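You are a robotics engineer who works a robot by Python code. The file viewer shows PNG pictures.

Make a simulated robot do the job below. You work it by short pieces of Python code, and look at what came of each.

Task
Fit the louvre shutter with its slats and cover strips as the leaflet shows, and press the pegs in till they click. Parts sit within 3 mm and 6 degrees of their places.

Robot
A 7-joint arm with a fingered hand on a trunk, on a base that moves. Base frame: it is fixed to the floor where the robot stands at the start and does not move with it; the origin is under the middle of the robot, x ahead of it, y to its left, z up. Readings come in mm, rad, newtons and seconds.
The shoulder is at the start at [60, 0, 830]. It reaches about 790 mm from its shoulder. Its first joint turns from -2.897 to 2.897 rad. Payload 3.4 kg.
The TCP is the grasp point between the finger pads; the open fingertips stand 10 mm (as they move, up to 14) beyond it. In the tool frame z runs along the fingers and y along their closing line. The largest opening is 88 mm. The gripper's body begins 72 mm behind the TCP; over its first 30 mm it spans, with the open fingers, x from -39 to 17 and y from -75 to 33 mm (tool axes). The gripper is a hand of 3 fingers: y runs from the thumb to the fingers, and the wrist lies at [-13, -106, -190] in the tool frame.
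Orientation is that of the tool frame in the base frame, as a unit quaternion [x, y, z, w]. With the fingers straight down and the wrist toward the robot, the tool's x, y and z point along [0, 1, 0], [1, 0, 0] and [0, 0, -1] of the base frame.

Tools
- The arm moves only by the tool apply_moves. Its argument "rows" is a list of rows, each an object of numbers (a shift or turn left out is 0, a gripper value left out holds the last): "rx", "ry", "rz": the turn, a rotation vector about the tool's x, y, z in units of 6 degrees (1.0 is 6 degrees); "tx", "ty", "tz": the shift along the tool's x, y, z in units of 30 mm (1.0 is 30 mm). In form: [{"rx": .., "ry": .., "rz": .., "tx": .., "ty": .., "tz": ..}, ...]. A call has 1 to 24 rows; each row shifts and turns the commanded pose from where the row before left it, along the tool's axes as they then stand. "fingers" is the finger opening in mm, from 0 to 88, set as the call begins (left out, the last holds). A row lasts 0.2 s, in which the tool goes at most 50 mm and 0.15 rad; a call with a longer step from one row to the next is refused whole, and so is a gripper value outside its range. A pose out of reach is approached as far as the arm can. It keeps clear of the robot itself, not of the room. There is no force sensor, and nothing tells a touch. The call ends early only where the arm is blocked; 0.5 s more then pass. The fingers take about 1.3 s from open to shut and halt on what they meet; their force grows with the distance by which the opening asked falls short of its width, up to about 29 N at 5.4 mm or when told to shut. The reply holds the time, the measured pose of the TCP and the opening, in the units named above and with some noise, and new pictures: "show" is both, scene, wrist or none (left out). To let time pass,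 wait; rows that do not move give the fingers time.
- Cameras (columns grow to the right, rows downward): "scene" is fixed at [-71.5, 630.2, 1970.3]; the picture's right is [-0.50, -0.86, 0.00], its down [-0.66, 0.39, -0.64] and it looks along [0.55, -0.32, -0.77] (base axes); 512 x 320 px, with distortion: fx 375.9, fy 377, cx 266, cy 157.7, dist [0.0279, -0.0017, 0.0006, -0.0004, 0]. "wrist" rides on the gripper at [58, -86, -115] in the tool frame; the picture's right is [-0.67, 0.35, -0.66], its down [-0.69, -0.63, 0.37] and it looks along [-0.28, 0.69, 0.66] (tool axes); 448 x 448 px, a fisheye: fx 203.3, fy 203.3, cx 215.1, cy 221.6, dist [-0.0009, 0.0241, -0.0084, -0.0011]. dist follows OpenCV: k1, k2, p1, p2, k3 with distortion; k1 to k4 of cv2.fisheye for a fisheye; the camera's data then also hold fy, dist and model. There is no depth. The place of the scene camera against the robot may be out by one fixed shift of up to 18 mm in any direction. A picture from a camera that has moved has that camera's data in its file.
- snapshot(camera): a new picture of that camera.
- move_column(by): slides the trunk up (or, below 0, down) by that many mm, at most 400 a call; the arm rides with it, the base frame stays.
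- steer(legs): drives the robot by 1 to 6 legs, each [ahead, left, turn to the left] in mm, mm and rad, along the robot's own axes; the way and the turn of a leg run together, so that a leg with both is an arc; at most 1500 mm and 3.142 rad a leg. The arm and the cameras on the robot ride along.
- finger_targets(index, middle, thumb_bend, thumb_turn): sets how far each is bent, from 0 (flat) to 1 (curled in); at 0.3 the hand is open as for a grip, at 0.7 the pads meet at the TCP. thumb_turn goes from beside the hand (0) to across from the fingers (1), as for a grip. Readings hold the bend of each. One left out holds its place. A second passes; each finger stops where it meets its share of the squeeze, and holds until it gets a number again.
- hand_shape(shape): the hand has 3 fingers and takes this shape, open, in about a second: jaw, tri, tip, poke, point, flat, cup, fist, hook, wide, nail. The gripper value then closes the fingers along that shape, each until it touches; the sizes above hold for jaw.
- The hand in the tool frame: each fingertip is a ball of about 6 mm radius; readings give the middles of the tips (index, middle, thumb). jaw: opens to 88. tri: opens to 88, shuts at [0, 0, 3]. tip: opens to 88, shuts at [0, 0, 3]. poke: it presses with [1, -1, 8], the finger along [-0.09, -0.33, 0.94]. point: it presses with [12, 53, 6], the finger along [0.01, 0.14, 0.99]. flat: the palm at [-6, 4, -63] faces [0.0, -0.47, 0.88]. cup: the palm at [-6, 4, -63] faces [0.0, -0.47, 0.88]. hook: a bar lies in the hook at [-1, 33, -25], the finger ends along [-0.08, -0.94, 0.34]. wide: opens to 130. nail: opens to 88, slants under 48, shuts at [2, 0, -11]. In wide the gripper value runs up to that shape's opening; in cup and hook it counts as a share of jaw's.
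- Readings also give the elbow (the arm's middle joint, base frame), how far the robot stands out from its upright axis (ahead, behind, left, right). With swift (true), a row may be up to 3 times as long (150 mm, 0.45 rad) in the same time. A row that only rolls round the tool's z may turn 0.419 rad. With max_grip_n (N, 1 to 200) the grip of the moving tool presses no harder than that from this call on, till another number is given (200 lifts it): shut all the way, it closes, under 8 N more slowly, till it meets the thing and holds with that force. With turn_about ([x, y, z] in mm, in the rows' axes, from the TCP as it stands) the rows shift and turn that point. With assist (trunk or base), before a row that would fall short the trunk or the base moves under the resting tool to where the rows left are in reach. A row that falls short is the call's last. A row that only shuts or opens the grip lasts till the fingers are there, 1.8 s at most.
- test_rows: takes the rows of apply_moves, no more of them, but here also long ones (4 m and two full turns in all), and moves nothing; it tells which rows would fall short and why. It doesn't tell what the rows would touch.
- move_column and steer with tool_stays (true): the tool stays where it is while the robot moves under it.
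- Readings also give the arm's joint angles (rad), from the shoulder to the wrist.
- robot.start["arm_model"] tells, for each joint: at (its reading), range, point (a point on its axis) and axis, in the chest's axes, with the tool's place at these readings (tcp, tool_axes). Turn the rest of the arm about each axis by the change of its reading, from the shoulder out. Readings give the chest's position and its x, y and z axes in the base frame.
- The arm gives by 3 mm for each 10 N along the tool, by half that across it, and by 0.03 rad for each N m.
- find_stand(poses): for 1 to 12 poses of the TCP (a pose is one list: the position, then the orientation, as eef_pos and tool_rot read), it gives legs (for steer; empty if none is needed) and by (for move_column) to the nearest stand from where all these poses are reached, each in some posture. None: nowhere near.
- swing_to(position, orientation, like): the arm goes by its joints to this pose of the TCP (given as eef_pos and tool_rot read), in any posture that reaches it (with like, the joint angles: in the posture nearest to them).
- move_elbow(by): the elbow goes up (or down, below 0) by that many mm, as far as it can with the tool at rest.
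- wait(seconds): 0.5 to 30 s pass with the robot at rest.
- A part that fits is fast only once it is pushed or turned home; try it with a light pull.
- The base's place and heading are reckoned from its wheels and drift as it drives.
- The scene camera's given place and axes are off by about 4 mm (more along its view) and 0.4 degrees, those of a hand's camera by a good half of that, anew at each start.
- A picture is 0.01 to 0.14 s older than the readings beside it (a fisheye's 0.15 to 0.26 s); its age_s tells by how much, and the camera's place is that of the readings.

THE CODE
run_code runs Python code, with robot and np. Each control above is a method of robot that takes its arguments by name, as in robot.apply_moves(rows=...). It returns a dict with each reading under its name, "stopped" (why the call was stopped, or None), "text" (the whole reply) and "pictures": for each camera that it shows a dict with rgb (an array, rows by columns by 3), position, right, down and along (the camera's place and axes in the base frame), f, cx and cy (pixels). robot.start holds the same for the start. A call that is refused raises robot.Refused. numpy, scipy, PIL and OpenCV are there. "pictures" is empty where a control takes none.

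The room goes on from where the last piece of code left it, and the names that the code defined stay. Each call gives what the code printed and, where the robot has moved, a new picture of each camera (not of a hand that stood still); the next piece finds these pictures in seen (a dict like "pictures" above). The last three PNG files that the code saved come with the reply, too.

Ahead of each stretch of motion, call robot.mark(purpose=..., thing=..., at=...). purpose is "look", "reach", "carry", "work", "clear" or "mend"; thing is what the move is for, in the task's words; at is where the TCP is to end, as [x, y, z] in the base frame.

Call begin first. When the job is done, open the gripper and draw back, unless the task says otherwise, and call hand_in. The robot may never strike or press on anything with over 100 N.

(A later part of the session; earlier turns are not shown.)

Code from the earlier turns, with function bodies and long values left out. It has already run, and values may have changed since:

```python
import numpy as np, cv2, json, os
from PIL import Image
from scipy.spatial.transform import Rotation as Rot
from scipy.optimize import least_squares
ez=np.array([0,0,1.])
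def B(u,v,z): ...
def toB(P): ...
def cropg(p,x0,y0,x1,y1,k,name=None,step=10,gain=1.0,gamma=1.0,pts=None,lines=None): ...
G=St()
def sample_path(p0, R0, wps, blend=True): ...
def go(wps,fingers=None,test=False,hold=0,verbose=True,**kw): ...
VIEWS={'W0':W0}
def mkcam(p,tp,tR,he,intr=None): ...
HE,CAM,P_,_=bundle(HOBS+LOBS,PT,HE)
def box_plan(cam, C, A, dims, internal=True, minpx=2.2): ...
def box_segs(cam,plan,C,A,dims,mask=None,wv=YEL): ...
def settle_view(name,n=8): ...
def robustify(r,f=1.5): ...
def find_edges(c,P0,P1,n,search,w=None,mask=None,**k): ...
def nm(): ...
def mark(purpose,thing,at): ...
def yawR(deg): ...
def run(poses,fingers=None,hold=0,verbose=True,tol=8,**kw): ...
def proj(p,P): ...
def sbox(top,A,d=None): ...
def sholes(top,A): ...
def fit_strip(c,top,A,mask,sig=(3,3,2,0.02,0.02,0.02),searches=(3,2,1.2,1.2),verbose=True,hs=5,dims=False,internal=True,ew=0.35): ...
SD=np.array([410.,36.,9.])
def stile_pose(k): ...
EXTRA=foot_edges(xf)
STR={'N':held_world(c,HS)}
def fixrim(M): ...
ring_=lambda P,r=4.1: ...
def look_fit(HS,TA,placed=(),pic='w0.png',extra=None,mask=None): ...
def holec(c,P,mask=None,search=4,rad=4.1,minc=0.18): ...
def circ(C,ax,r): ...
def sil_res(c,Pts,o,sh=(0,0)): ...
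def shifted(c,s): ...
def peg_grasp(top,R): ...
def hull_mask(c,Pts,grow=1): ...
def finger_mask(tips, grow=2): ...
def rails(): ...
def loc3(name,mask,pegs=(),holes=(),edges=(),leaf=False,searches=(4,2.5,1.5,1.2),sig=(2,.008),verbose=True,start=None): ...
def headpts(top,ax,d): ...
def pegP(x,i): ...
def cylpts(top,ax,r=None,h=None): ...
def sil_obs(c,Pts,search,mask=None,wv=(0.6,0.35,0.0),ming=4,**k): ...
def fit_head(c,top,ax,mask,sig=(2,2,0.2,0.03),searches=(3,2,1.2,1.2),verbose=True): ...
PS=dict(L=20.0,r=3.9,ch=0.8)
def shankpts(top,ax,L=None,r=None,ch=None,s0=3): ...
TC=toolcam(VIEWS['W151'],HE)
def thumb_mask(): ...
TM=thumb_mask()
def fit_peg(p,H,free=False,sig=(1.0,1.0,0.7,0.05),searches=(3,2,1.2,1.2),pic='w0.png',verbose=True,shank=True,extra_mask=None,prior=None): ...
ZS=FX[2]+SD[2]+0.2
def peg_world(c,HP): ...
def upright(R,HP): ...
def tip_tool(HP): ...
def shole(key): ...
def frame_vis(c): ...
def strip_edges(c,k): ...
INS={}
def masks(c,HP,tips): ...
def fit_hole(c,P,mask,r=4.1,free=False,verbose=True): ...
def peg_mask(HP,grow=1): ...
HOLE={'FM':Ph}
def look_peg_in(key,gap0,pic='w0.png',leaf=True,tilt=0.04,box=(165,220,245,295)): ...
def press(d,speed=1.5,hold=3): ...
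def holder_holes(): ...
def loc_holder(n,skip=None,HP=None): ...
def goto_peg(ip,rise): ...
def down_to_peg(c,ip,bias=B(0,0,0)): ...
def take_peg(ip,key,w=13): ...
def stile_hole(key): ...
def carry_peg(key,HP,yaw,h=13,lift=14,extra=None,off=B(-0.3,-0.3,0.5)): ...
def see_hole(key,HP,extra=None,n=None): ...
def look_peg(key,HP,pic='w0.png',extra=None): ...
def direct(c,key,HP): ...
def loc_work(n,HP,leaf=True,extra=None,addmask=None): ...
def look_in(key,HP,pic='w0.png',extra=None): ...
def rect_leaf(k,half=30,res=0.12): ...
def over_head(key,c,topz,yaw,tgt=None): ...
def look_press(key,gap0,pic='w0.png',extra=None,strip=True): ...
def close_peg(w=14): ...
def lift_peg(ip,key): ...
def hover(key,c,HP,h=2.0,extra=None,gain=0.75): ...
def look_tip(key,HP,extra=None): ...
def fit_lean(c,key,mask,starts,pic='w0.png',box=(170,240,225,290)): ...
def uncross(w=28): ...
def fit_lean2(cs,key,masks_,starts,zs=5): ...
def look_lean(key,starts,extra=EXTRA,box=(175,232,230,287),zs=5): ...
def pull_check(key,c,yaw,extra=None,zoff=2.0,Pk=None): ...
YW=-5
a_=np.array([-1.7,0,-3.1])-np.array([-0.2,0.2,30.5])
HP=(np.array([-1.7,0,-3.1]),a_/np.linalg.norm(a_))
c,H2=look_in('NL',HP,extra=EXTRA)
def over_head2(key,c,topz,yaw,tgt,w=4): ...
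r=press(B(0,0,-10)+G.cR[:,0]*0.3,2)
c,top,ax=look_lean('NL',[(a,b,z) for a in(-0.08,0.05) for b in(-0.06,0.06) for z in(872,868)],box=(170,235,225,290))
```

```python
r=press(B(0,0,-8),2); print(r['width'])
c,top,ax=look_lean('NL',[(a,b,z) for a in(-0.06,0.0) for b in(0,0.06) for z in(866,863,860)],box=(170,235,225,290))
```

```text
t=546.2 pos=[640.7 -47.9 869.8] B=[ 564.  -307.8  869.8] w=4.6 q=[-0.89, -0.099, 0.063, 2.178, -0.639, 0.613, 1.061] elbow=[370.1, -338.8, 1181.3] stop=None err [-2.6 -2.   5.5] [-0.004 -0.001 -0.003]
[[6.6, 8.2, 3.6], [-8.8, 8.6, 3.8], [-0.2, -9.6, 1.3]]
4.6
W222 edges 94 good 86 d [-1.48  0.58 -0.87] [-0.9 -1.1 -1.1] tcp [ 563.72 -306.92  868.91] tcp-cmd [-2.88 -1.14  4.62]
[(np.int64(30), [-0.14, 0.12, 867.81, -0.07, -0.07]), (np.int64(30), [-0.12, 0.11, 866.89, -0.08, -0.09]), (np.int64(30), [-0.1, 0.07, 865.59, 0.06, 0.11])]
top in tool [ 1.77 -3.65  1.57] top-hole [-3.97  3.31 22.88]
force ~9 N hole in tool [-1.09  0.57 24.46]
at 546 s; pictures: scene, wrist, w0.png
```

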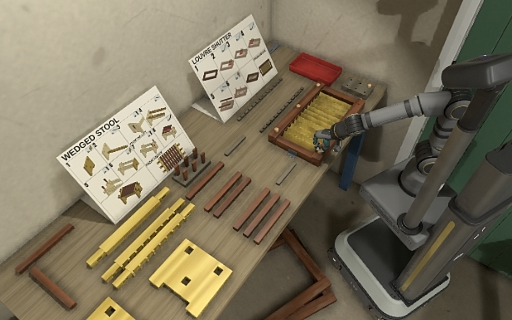

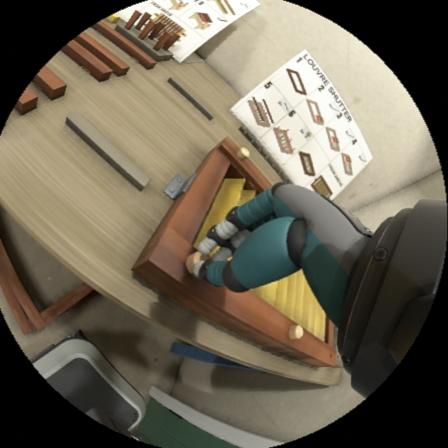

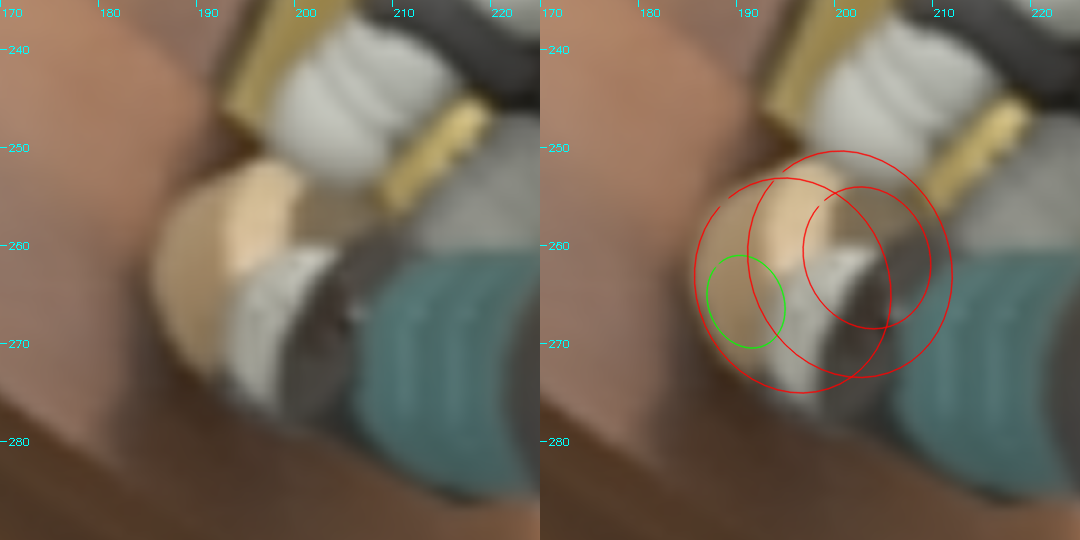

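```python
r=press(B(0,0,-7),2); print(r['width'])
c,top=look_press('NL',2,extra=EXTRA)
```

```text
t=548.2 pos=[641.6 -46.5 862.3] B=[ 565.4 -306.9  862.3] w=2.4 q=[-0.887, -0.087, 0.066, 2.187, -0.658, 0.593, 1.084] elbow=[371.8, -333.2, 1184.4] stop=None err [-1.2 -1.1  5. ] [-0.002 -0.002 -0.003]
[[5.1, 7.9, 3.1], [-9.7, 8.7, 3.3], [-0.5, -10.0, 3.3]]
2.4
W223 edges 96 good 86 d [-1.38 -0.02  0.2 ] [-1.3 -1.1 -0.9] tcp [ 564.13 -306.99  863.02] tcp-cmd [-2.47 -1.21  5.74]
model top z 857.29 (home about 858.2 under the tips) off stile hole [-0.55  0.37] good 20 in tool [-1.43  0.41  5.73] force ~16 N
strip holes off [[-1.38, 0.57], [-1.23, 0.57], [-1.09, 0.57]]
at 548 s; pictures: scene, wrist, w0.png
```

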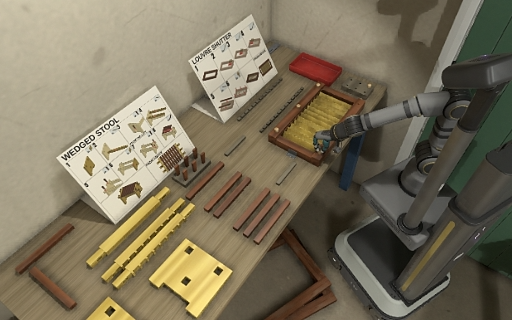

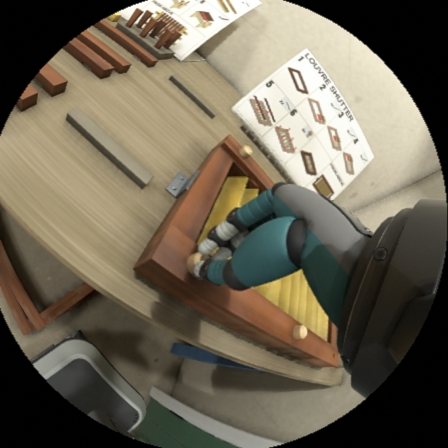

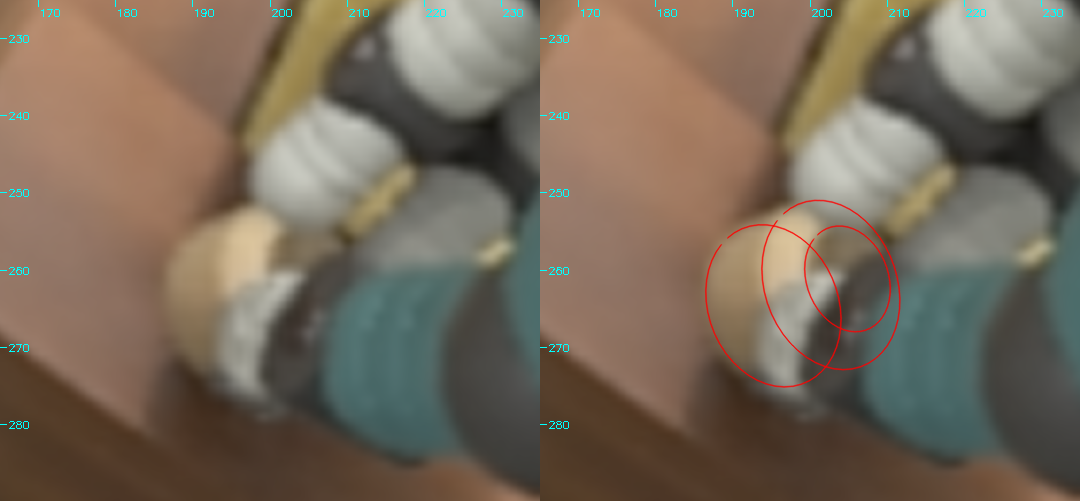

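```python
r=press(B(0,0,-5.5),2); print(r['width'])
c,top=look_press('NL',1,extra=EXTRA)
```

```text
t=549.6 pos=[642.1 -47.5 861.9] B=[ 565.5 -308.   861.9] w=7.6 q=[-0.885, -0.086, 0.068, 2.192, -0.667, 0.586, 1.094] elbow=[371.8, -333.2, 1184.4] stop=None err [-1.1 -2.2 10.1] [-0.001 -0.004 -0.003]
[[5.4, 8.7, 3.3], [-8.9, 8.7, 2.5], [0.8, -9.2, 1.5]]
7.6
W224 edges 91 good 83 d [-1.75  0.41 -0.13] [-1.6 -1.2 -1.2] tcp [ 563.87 -307.34  861.54] tcp-cmd [-2.72 -1.57  9.76]
model top z 857.34 (home about 858.2 under the tips) off stile hole [-0.67  0.13] good 20 in tool [-1.31  0.53  4.21] force ~29 N
strip holes off [[-1.28, 0.59], [-1.34, 0.59], [-1.4, 0.59]]
at 550 s; pictures: scene, wrist, w0.png
```

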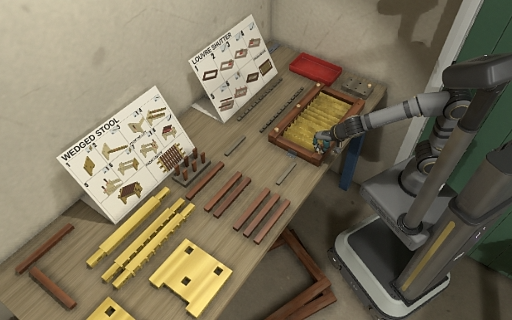

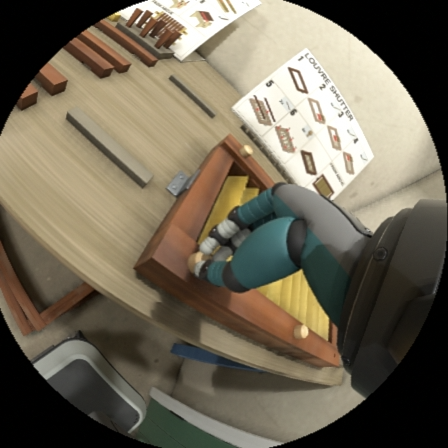

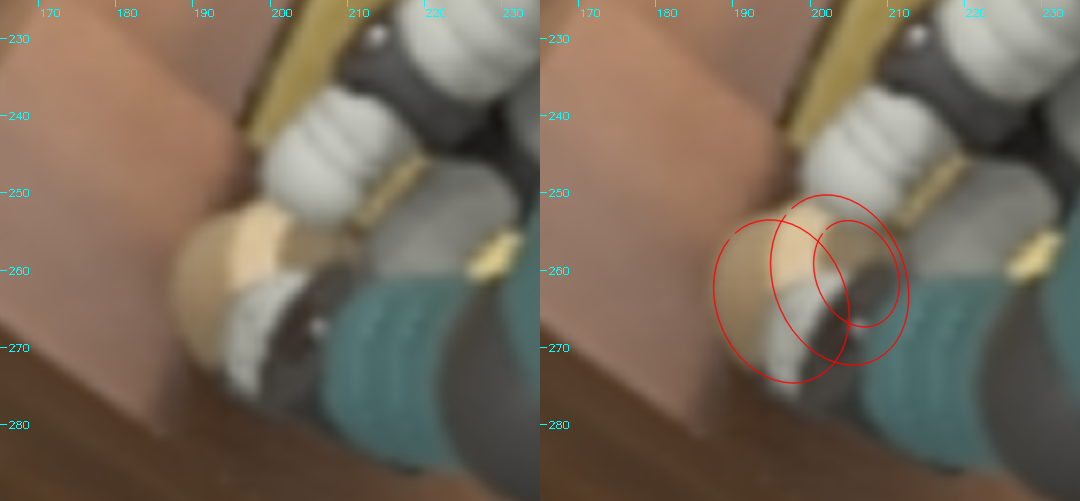

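```python
def pull_check2(key,c,yaw,Pk,extra=None,zoff=1.8,zr=862.5):
    off=c['tp2']-G.cp; off=B(*(toB(off)[:2]),zoff)
    t0=Pk*[1,1,0]+ez*858.6
    Pq=t0-yawR(yaw)@np.array([-1.3,0.6,-3.6])-off
    print('Pq',toB(Pq).round(2),'from',toB(G.cp).round(2))
    run(sample_path(G.cp,G.cR,[(Pq*[1,1,0]+ez*zr,G.cR,5)]),tol=25,verbose=False)
    r=uncross(24); t=np.array(r['fingertips'])
    if t[2,1]>-15 or min(t[0,1],t[1,1])<15: print('NOT OPEN'); return c
    go([(Pq,G.cR,5)],hold=1)
    r=run([(G.cp,G.cR)],fingers=12.5,hold=0); print(r['fingertips'])
    r=run(sample_path(G.cp,G.cR,[(G.cp+ez*6,G.cR,2.5),(G.cp+ez*20,G.cR,7)]),hold=3)
    n=nm(); settle_view(n,12); INS[key]=t0
    c,m=loc_work(n,None,extra=extra)
    t_,a_=fit_head(c,t0,ez,finger_mask(r['fingertips'],grow=1),sig=(0.3,0.3,3,0.005)); print('top',toB(t_).round(2)); INS[key]=t_
    T,A=fit_strip(c,*STR[key[0]],m,sig=(1,1,0.05,0.002,0.0003,0.01),verbose=False); print('strip holes off',toB(sholes(T,A)-sholes(*stile_pose(key[0])))[:,:2].round(2).tolist()); STR[key[0]]=(T,A)
    box=(160,230,230,295); k=540/70; a=cropg(c,*box,k,None,step=10,gamma=0.75); b=cropg(c,*box,k,None,step=10,gamma=0.75,lines=[cylpts(t_,ez)[a_:a_+48] for a_ in(0,48)]+[(circ(t_*[1,1,0]+ez*ZS,ez,8.9),(255,0,0))])
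    Image.fromarray(np.hstack([a,b])).save('w0.png')
    return c
c=pull_check2('NL',c,YW,0.5*(top+HOLE['NL']),extra=EXTRA)
```

```text
Pq [ 566.5  -305.51  853.2 ] from [ 566.6  -305.78  851.79]
23.7 [[5.3, 18.0, 3.4], [-8.9, 17.9, 3.7], [0.2, -18.2, 1.8]]
t=552.9 pos=[639.3 -45.5 854.8] B=[ 563.7 -305.   854.8] w=23.9 q=[-0.881, -0.073, 0.077, 2.201, -0.682, 0.578, 1.117] elbow=[376.8, -332.3, 1183.1] stop=None err [-2.8  0.5  1.6] [-0.002  0.005 -0.003]
t=554.1 pos=[638.9 -45.9 854.6] B=[ 563.2 -305.2  854.6] w=16.7 q=[-0.881, -0.075, 0.077, 2.203, -0.682, 0.576, 1.119] elbow=[376.8, -332.3, 1183.1] stop=None err [-3.3  0.3  1.4] [-0.     0.001 -0.   ]
[[5.1, 11.9, 3.1], [-8.7, 13.0, 3.2], [0.1, -11.8, 1.8]]
t=555.9 pos=[639.7 -47.5 874.2] B=[ 563.3 -307.   874.2] w=11.8 q=[-0.885, -0.108, 0.07, 2.166, -0.616, 0.63, 1.038] elbow=[369.3, -338.3, 1178.3] stop=None err [-3.2 -1.5  1. ] [-0.001  0.003 -0.003]
W225 edges 98 good 90 d [-1.    0.24  0.68] [-2.3 -2.1 -1.7] tcp [ 563.42 -306.53  874.53] tcp-cmd [-3.08 -1.03  1.33]
head moved [-0.381 -0.511 -0.072  0.001  0.001] n 40 med 0.1
top [ 563.88 -308.93  858.53]
strip holes off [[-1.31, 0.33], [-1.2, 0.33], [-1.09, 0.33]]
at 556 s; pictures: scene, wrist, w0.png
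```

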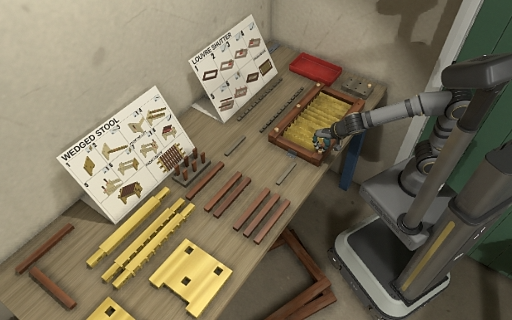

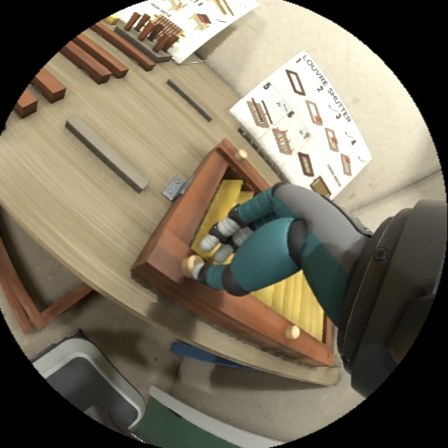

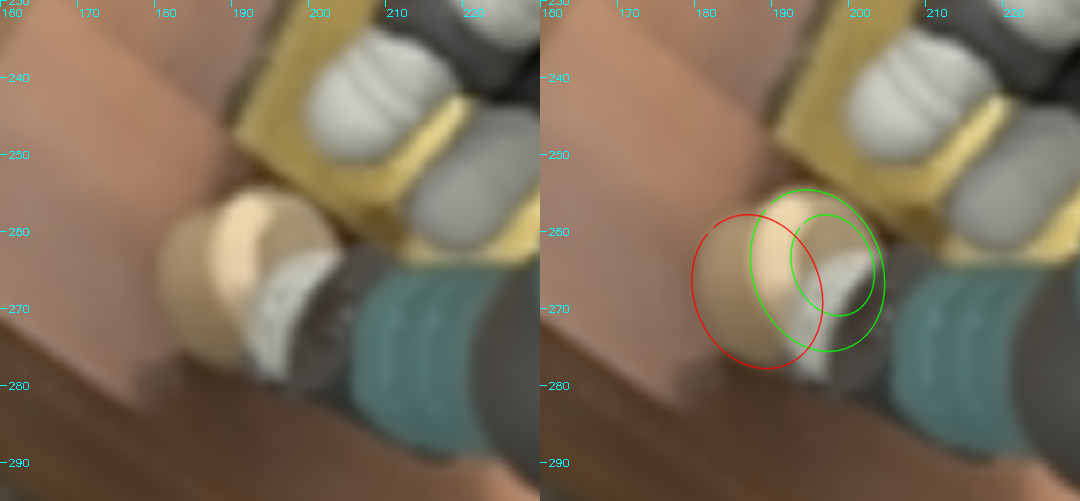

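```python
c=goto_peg(1,0)
```

```text
t=560.0 pos=[ 857.6 -491.   858.1] B=[ 578.9 -800.9  858.1] w=25.5 q=[-0.304, 0.382, -0.756, 1.742, 0.508, 0.506, -0.337] elbow=[490.6, -334.0, 1152.2] stop=None err [-2.8 -1.5  2.5] [-0.002 -0.    -0.001]
loc W226 edges 40 0.12 sil 28 0.28 pts 5 0.25 d [-0.32 -0.72 -0.63] [  7.6 -13.7  -4.3] sd [0.17 0.14 0.22]
head moved [ 0.348 -0.006 -0.008  0.    -0.   ] n 46 med 0.15
peg top in tool [ 2.59  1.21 15.91]
at 560 s; pictures: scene, wrist, w0.png
```

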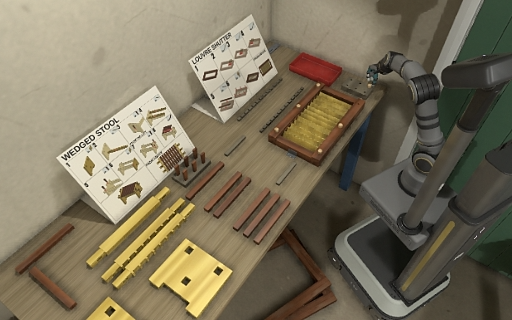

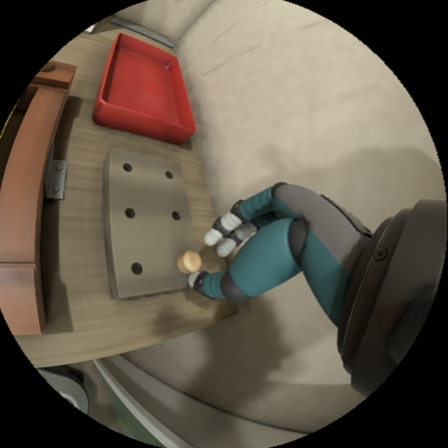

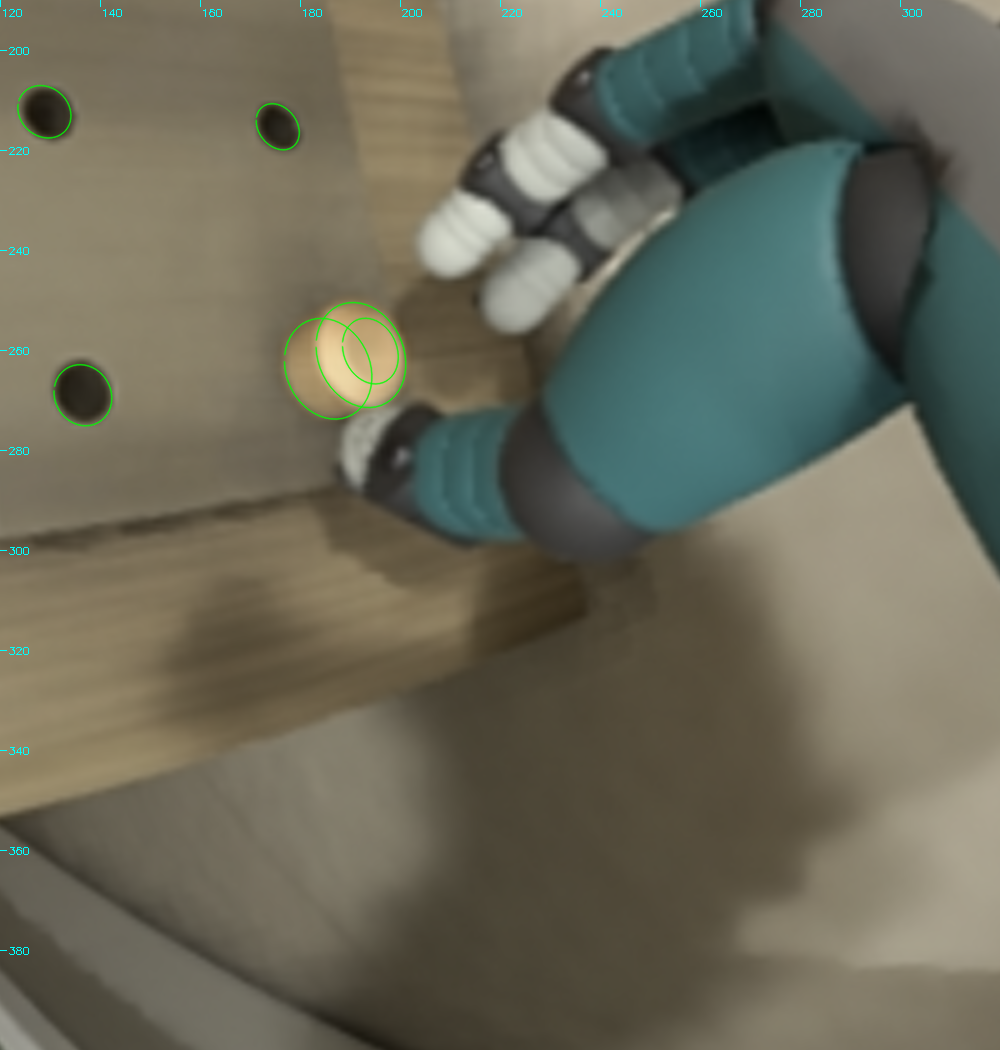

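```python
c,t=down_to_peg(c,1,bias=-0.4*G.cR[:,0]-0.5*ez)
```

```text
move [  2.16   1.44 -19.66]
t=561.5 pos=[ 859.3 -489.3  838.5] B=[ 581.2 -800.   838.5] w=25.5 q=[-0.276, 0.407, -0.714, 1.766, 0.546, 0.456, -0.368] elbow=[495.1, -331.0, 1145.0] stop=None err [-2.7 -2.1  2.6] [-0.002 -0.    -0.001]
loc W227 edges 39 0.09 sil 24 0.35 pts 5 0.32 d [-0.75 -0.06 -0.23] [  4.9 -11.7  -5. ] sd [0.12 0.1  0.19]
head moved [ 0.271 -0.21  -0.008 -0.001 -0.001] n 38 med 0.15
peg top in tool [ 0.33  1.08 -2.88] [[4.6, 19.3, 4.4], [-9.6, 19.1, 3.6], [0.0, -20.0, 2.2]]
at 562 s; pictures: scene, wrist, w0.png
```

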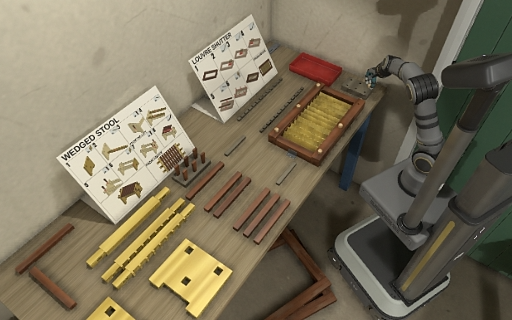

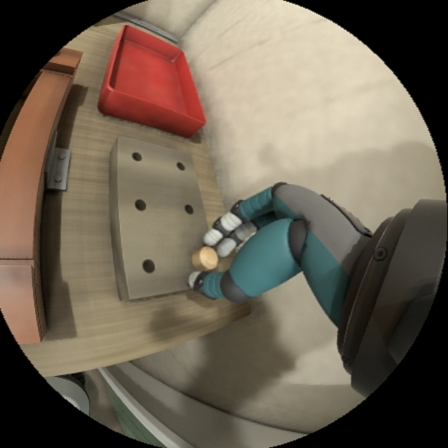

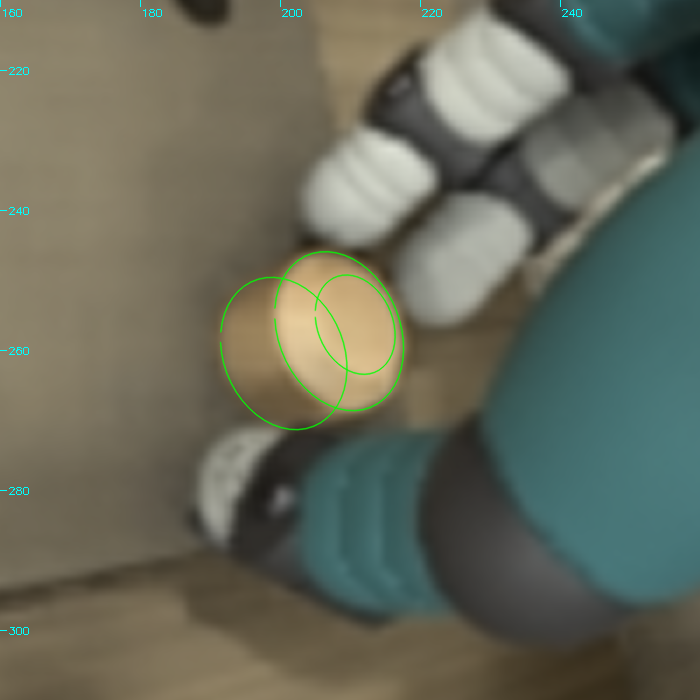

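```python
if close_peg(14): c,HP=lift_peg(1,'NR')
```

```text
t=562.9 pos=[ 859.4 -489.3  838.6] B=[ 581.3 -800.1  838.6] w=14.5 q=[-0.276, 0.407, -0.714, 1.766, 0.546, 0.456, -0.368] elbow=[495.1, -331.0, 1145.0] stop=None err [-2.6 -2.1  2.7] [-0.002 -0.    -0.001]
[[6.2, 11.8, 3.3], [-9.0, 13.2, 3.4], [0.0, -12.6, 1.8]]
grip ok True
t=565.7 pos=[ 857.8 -481.2  890.3] B=[ 583.1 -792.   890.3] w=16.0 q=[-0.38, 0.333, -0.813, 1.698, 0.403, 0.586, -0.229] elbow=[475.4, -327.1, 1157.4] stop=None err [-2.8 -2.1  2.4] [-0.002 -0.    -0.001]
[[5.2, 11.4, 3.0], [-9.0, 13.2, 3.4], [0.6, -14.0, 1.8]]
W228
peg top [-1.4  -1.31 -2.66] ax [-0.005 -0.062 -0.998] tip [-1.23  0.77 30.97] L,r 21.2 3.7 n 34 23 med 0.2 0.2
at 566 s; pictures: scene, wrist, w0.png
```

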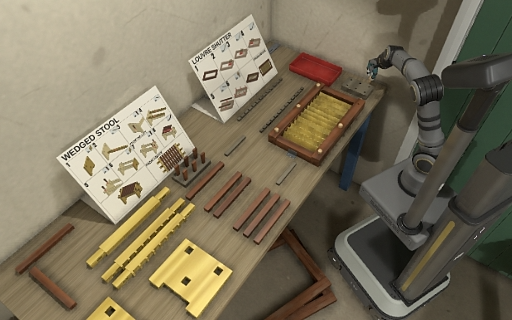

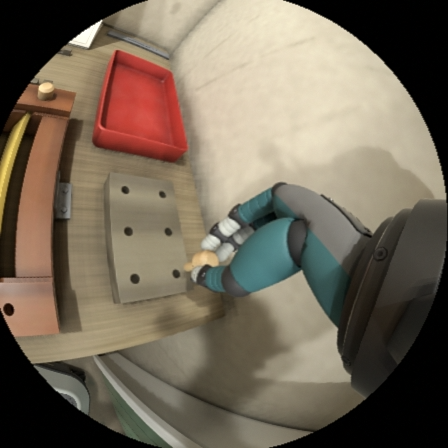

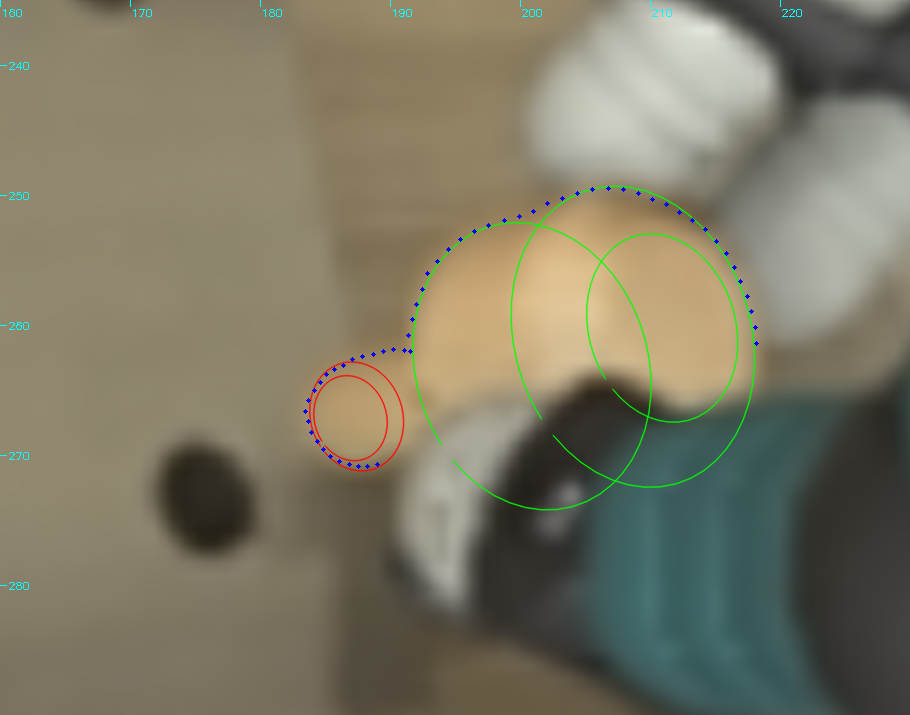

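```python
YW=-20
c,HP=carry_peg('NR',HP,YW,h=12,lift=8,extra=EXTRA,off=B(-2.0,-1.0,1.5))
```

```text
7 every row is in reach
fingertips at the last pose, as now bent (base frame): [[786.0, -361.0, 884.0], [788.0, -375.0, 884.0], [761.0, -368.0, 887.0]]
t=567.9 pos=[ 782.9 -357.4  887.4] B=[ 565.9 -648.3  887.4] w=11.5 q=[-0.607, -0.072, -0.709, 2.049, 0.099, 0.571, -0.26] elbow=[385.3, -357.9, 1178.8] stop=None err [-1.1 -1.8  1.5] [-0.002 -0.002  0.   ]
W229 edges 69 good 62 d [-1.48 -0.72 -1.55] [-3.6 -6.6  2.5] tcp [ 565.03 -649.45  885.16] tcp-cmd [-1.97 -2.87 -0.74]
peg top [-1.35 -1.44 -2.69] ax [-0.018 -0.024 -1.   ] tip [-0.74 -0.62 31.  ] L,r 21.2 3.7 n 31 24 med 0.18 0.14
strip holes off [[-2.34, 0.33, 0.88], [-1.55, 0.33, 0.6], [-0.76, 0.33, 0.32]]
hole [ 563.75 -649.16  844.45] r 4.10 n 30 sd [0.08 0.09]
strip hole - stile hole [-0.79 -0.33  0.  ]
tip-hole [-0.02 -1.37  9.75] ax [-0.008  0.005  1.   ]
at 568 s; pictures: scene, wrist, w1.png, w0.png
```

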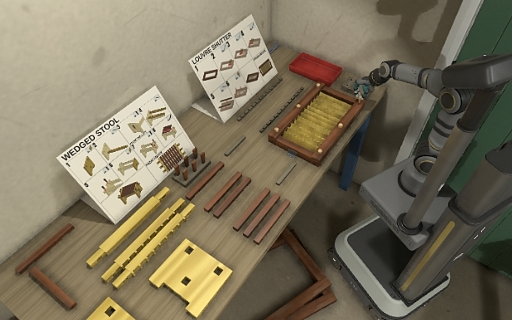

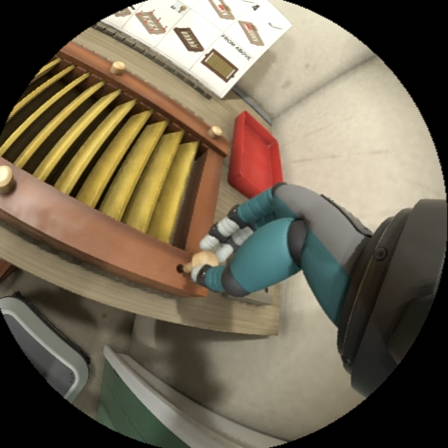

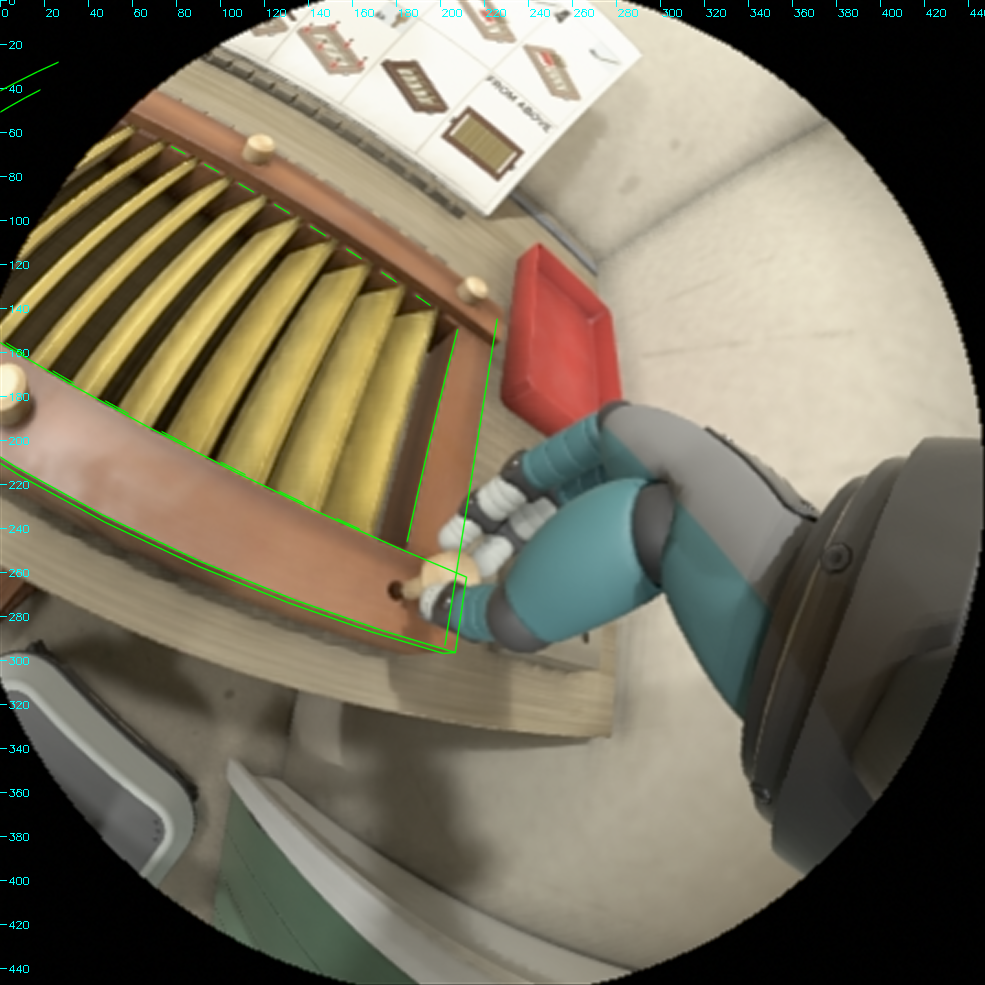

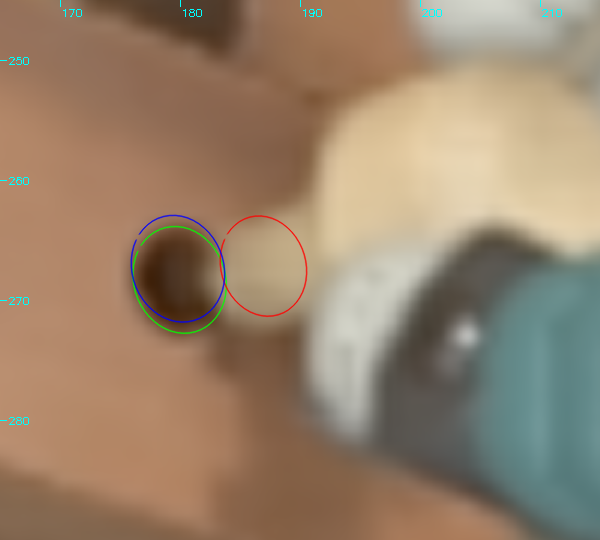

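```python
HP=fit_peg(VIEWS['W229'],HP,sig=(.6,.6,.4,.05),pic=None)
c,e=hover('NR',c,HP,h=2.0,extra=EXTRA,gain=0.7)
```

```text
peg top [-1.34 -1.48 -2.82] ax [-0.021 -0.02  -1.   ] tip [-0.64 -0.81 30.87] L,r 21.2 3.7 n 31 24 med 0.17 0.16
move [ 0.18  0.85 -7.89] [-0.024 -0.026  0.   ]
t=569.2 pos=[ 782.1 -356.3  879.8] B=[ 565.6 -647.   879.8] w=11.5 q=[-0.606, -0.086, -0.695, 2.089, 0.063, 0.517, -0.232] elbow=[384.9, -361.1, 1177.3] stop=None err [-1.6 -1.3  1.8] [-0.004  0.006 -0.002]
W230 edges 69 good 57 d [-1.26 -1.72 -2.32] [-1.7 -6.2  3.8] tcp [ 564.47 -648.62  877.28] tcp-cmd [-2.7  -2.89 -0.74]
peg top [-1.34 -1.44 -2.84] ax [-0.014 -0.027 -1.   ] tip [-0.87 -0.53 30.85] L,r 21.2 3.7 n 34 25 med 0.1 0.16
tip-hole [-1.34 -0.1   2.02] refit [-1.16 -0.42  2.03] ax [ 0.01  -0.002  1.   ]
hole [ 563.08 -648.87  844.45] r 4.10 n 21 sd [0.11 0.1 ]
direct tip-hole [-0.67 -0.39  2.02]
at 569 s; pictures: scene, wrist, w0.png, w1.png
```

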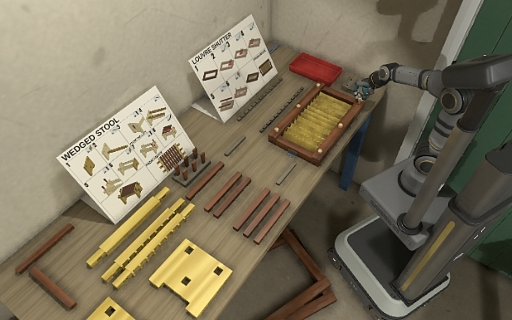

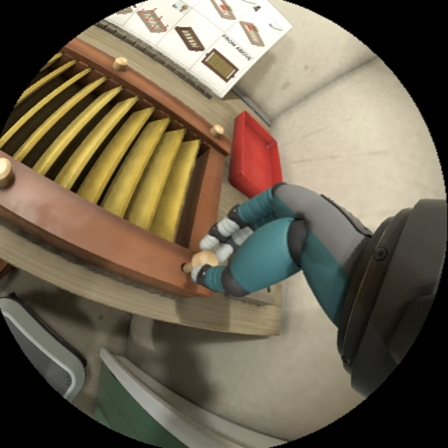

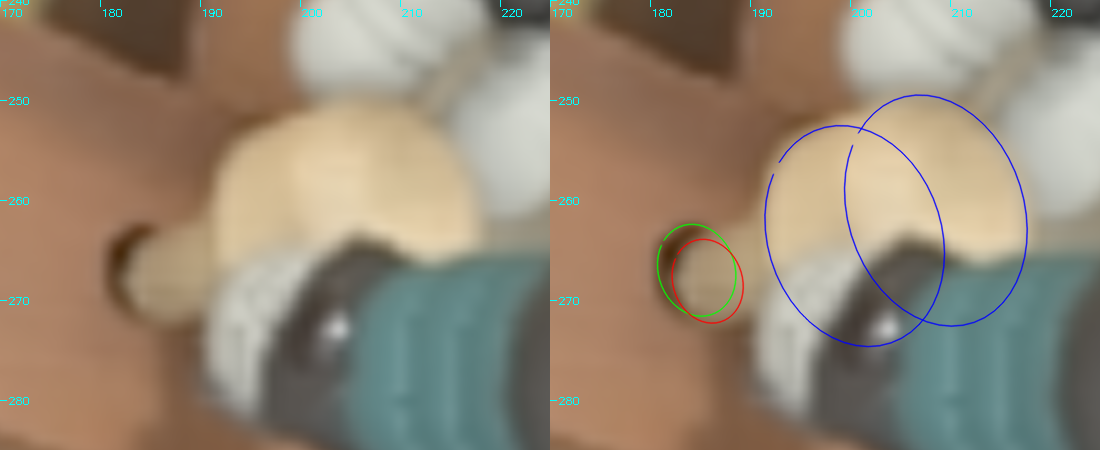

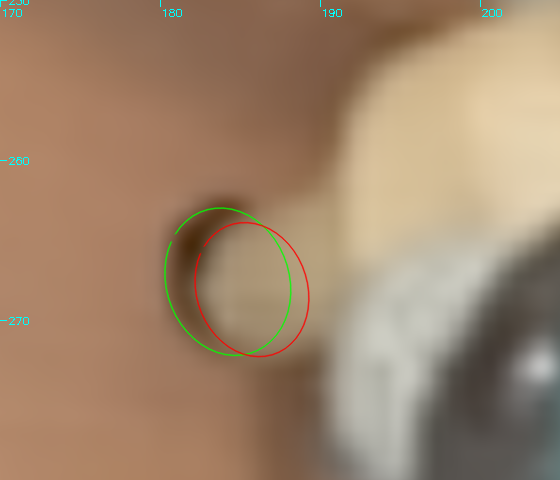

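```python
print({k:toB(v).round(2) for k,v in INS.items()}); print(len(EXTRA))
```

```text
{'FM': array([ 768.79, -479.06,  858.98]), 'FL': array([ 768.84, -308.4 ,  858.51]), 'FR': array([ 768.64, -648.81,  858.6 ]), 'NM': array([ 563.72, -478.97,  859.55]), 'NL': array([ 563.88, -308.93,  858.53])}
4
at 569 s; pictures: none, as the robot has not moved
```

```python
Ts,As=stile_pose('N'); print(toB(Ts),toB(As[:,0]),SD, toB(STR['N'][0]))
Tn=Ts+B(-1.1,0.2,0); Tn[2]=ZS; An=As
def loc_strip(n,HP,rs=0.003,heads=('NM','FM','FR'),useframe=False,hole=2):
    c0=CAM[n]; p=VIEWS[n]; m=masks(c0,HP,G.last['fingertips'])
    tp0,tR0=p['tp'],p['tR']
    def cam(x):
        tp=tp0+x[:3]; tR=Rot.from_rotvec(x[3:6]).as_matrix()@tR0; c=mkcam(p,tp,tR,HE); c['tp2']=tp; c['tR2']=tR; return c
    x=np.r_[c0['tp2']-tp0,Rot.from_matrix(c0['tR2']@tR0.T).as_rotvec()]; sg=np.array([4]*3+[rs]*3)
    H={'NM':sholes(Tn,An)[1]*[1,1,0]+ez*858.6,'NL':sholes(Tn,An)[0]*[1,1,0]+ez*858.6,'FM':INS['FM']*[1,1,0]+ez*858.6,'FR':INS['FR']*[1,1,0]+ez*858.6,'FL':INS['FL']*[1,1,0]+ez*858.6}
    bx=sbox(Tn,An); Ph=sholes(Tn,An)[hole]
    top,ax,tip=peg_world(c0,HP) if HP is not None else (None,None,None)
    for se in(2.5,1.6,1.2):
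        c=cam(x); pl=[(i,n_,g) for i,n_,g in box_plan(c,*bx,internal=True)]; segs=box_segs(c,pl,*bx,wv=None)
        Q=[];U=[];N=[]
        for s in segs:
            for f in find_edges(s[0],s[1],s[2],s[3],se,None,m): Q.append(s[1]+f[0]*(s[2]-s[1])); U.append(f[1]); N.append(f[2])
        Q,U,N=map(np.array,(Q,U,N))
        so=[(cylpts(H[k],ez),sil_obs(c,cylpts(H[k],ez),se,None,wv=(0.5,1,-0.6),ming=3,step=1.2)) for k in heads]; so=[a for a in so if len(a[1])>5]
        if HP is not None:
            mk=hull_mask(TC,shankpts(*HP),0)|hull_mask(TC,cylpts(*HP),1)|TM
            oh=sil_obs(c,circ(Ph,ez,4.1),se,mk,wv=(-0.8,-0.3,0),ming=4,step=0.7)
            if len(oh)>5: so.append((circ(Ph,ez,4.1),oh))
        def raw(x):
            c=cam(x); return ((proj(c,Q)-U)*N).sum(1),[sil_res(c,P,o) for P,o in so]
        def res(x):
            a,b=raw(x); return np.r_[robustify(a/0.4,1.0),robustify(np.concatenate(b)/0.5,1.5),x/sg]
        s=least_squares(res,x,x_scale=sg); x=s.x
    c=cam(x); a,b=raw(x); sd=np.sqrt(np.diag(np.linalg.inv(s.jac.T@s.jac)))
    print(n,'rs',rs,'edges',len(a),'%.2f'%np.median(abs(a)),[(len(r),round(float(np.median(abs(r))),2)) for r in b],'d',toB(x[:3]).round(2),(toB(x[3:])*1e3).round(1),'sd',sd[:3].round(2))
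    if HP is not None: print('    tip-hole',toB(peg_world(c,HP)[2]-Ph).round(2))
    return c
print(toB(sholes(Tn,An)).round(2))
for rs in(0.0005,0.003,0.01):
    for hd in(('NM',),('NM','FM','FR')):
        c2=loc_strip('W230',HP,rs,hd)
```

```text
[ 564.75623762 -478.82768382  844.25062556] [-0.00128438 -0.99999918  0.        ] [410.  36.   9.] [ 563.20596346 -478.49938156  844.8539795 ]
[[ 563.87 -308.63  844.45]
 [ 563.66 -478.63  844.45]
 [ 563.44 -648.63  844.45]]
W230 rs 0.0005 edges 126 0.15 [(30, 0.47), (22, 0.25)] d [-1.75 -0.45 -0.16] [ 0.1  0.  -0.2] sd [0.08 0.11 0.18]
    tip-hole [-1.72  0.71  4.19]
W230 rs 0.0005 edges 125 0.12 [(39, 0.55), (31, 0.27), (30, 0.29), (21, 0.23)] d [-1.85 -0.24  0.12] [ 0.1  0.  -0.4] sd [0.07 0.09 0.14]
    tip-hole [-1.82  0.91  4.47]
W230 rs 0.003 edges 125 0.15 [(31, 0.51), (22, 0.28)] d [-1.73 -0.63 -0.35] [ 1.   0.2 -0.4] sd [0.18 0.19 0.28]
    tip-hole [-1.7   0.55  4.  ]
W230 rs 0.003 edges 127 0.14 [(32, 0.45), (32, 0.27), (30, 0.35), (21, 0.24)] d [-1.89 -0.25  0.13] [-0.2 -0.  -0.8] sd [0.12 0.14 0.22]
    tip-hole [-1.85  0.89  4.48]
W230 rs 0.01 edges 121 0.16 [(27, 0.72), (22, 0.34)] d [-1.75 -1.46 -1.58] [  4.1 -13.    0.9] sd [0.32 0.3  0.47]
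    tip-hole [-1.31 -0.19  2.74]
W230 rs 0.01 edges 127 0.14 [(31, 0.52), (33, 0.25), (30, 0.36), (22, 0.26)] d [-1.81 -0.53 -0.26] [ 0.9 -1.2 -0.4] sd [0.14 0.16 0.24]
    tip-hole [-1.74  0.64  4.09]
at 569 s; pictures: none, as the robot has not moved
```

```python
HOLE['NR']=sholes(Tn,An)[2].copy()
r=go([(G.cp+B(1.5,-0.35,-2.6),G.cR,1.8)],hold=3)
def look_nr(HP):
    n=nm(); settle_view(n,12); c=CAM[n]; p=VIEWS[n]; c['tp2']=p['tp']+B(-1.8,-0.3,0)
    c=CAM[n]=loc_strip(n,HP,0.002); print('tcp',toB(c['tp2']).round(2),'tcp-cmd',toB(c['tp2']-G.cp).round(2)); return n,c
n,c=look_nr(HP)
top,ax,tip=peg_world(c,HP); print(toB(ax).round(3))
a=cropg(c,175,255,200,280,22,None,step=10,gamma=0.6); b=cropg(c,175,255,200,280,22,None,step=10,gamma=0.6,lines=[circ(HOLE['NR'],ez,4.1),(circ(tip,ax,PS['r']),(255,0,0))])
Image.fromarray(np.hstack([a,b])).save('w0.png')
```

```text
t=570.3 pos=[ 782.  -355.1  877.5] B=[ 566.  -645.9  877.5] w=11.5 q=[-0.607, -0.077, -0.696, 2.091, 0.073, 0.51, -0.237] elbow=[386.5, -360.9, 1180.3] stop=None err [-2.7  0.2  2.1] [-0.004  0.006 -0.002]
W231 rs 0.002 edges 130 0.12 [(41, 0.55), (29, 0.15), (29, 0.29), (19, 0.21)] d [-1.88 -0.39  0.27] [ 0.3  2.5 -0.7] sd [0.11 0.13 0.2 ]
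    tip-hole [-0.67  1.16  3.04]
tcp [ 565.1  -646.89  878.28] tcp-cmd [-3.58 -0.81  2.87]
[ 0.018 -0.004  1.   ]
at 570 s; pictures: scene, wrist, w0.png
```

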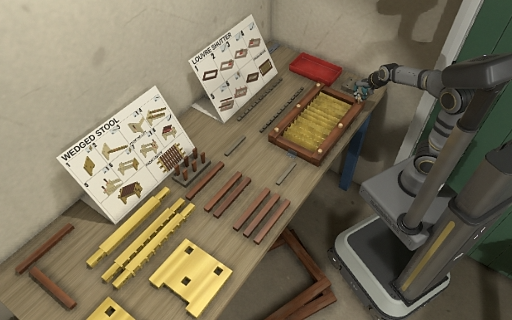

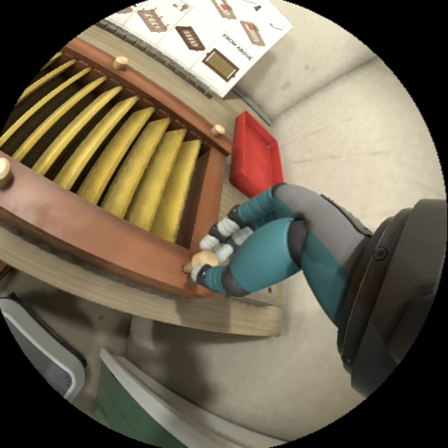

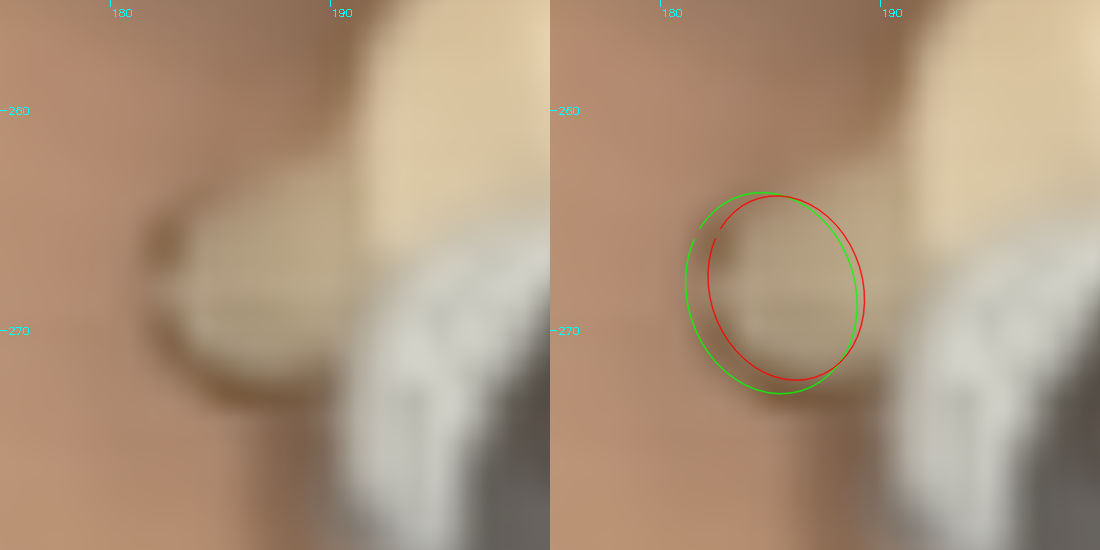

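```python
r=go([(G.cp+B(0.5,-0.7,-2.2),G.cR,1.5)],hold=3)
n,c=look_nr(HP)
top,ax,tip=peg_world(c,HP); print(toB(ax).round(3))
a=cropg(c,175,255,200,280,22,None,step=10,gamma=0.6); b=cropg(c,175,255,200,280,22,None,step=10,gamma=0.6,lines=[circ(HOLE['NR'],ez,4.1),(circ(tip,ax,PS['r']),(255,0,0))])
Image.fromarray(np.hstack([a,b])).save('w0.png')
```

```text
t=571.4 pos=[ 782.4 -357.7  876.2] B=[ 565.3 -648.4  876.2] w=11.5 q=[-0.607, -0.07, -0.702, 2.093, 0.087, 0.501, -0.253] elbow=[388.5, -358.7, 1178.7] stop=None err [-3.9 -1.6  3. ] [-0.004  0.006 -0.002]
W232 rs 0.002 edges 125 0.11 [(44, 0.63), (31, 0.22), (30, 0.4), (15, 0.09)] d [-0.85  0.32 -0.12] [ 0.9  0.4 -0.4] sd [0.11 0.12 0.19]
    tip-hole [-0.58 -0.18  0.09]
tcp [ 565.16 -648.23  875.34] tcp-cmd [-4.02 -1.45  2.12]
[ 0.017 -0.004  1.   ]
at 571 s; pictures: scene, wrist, w0.png
```

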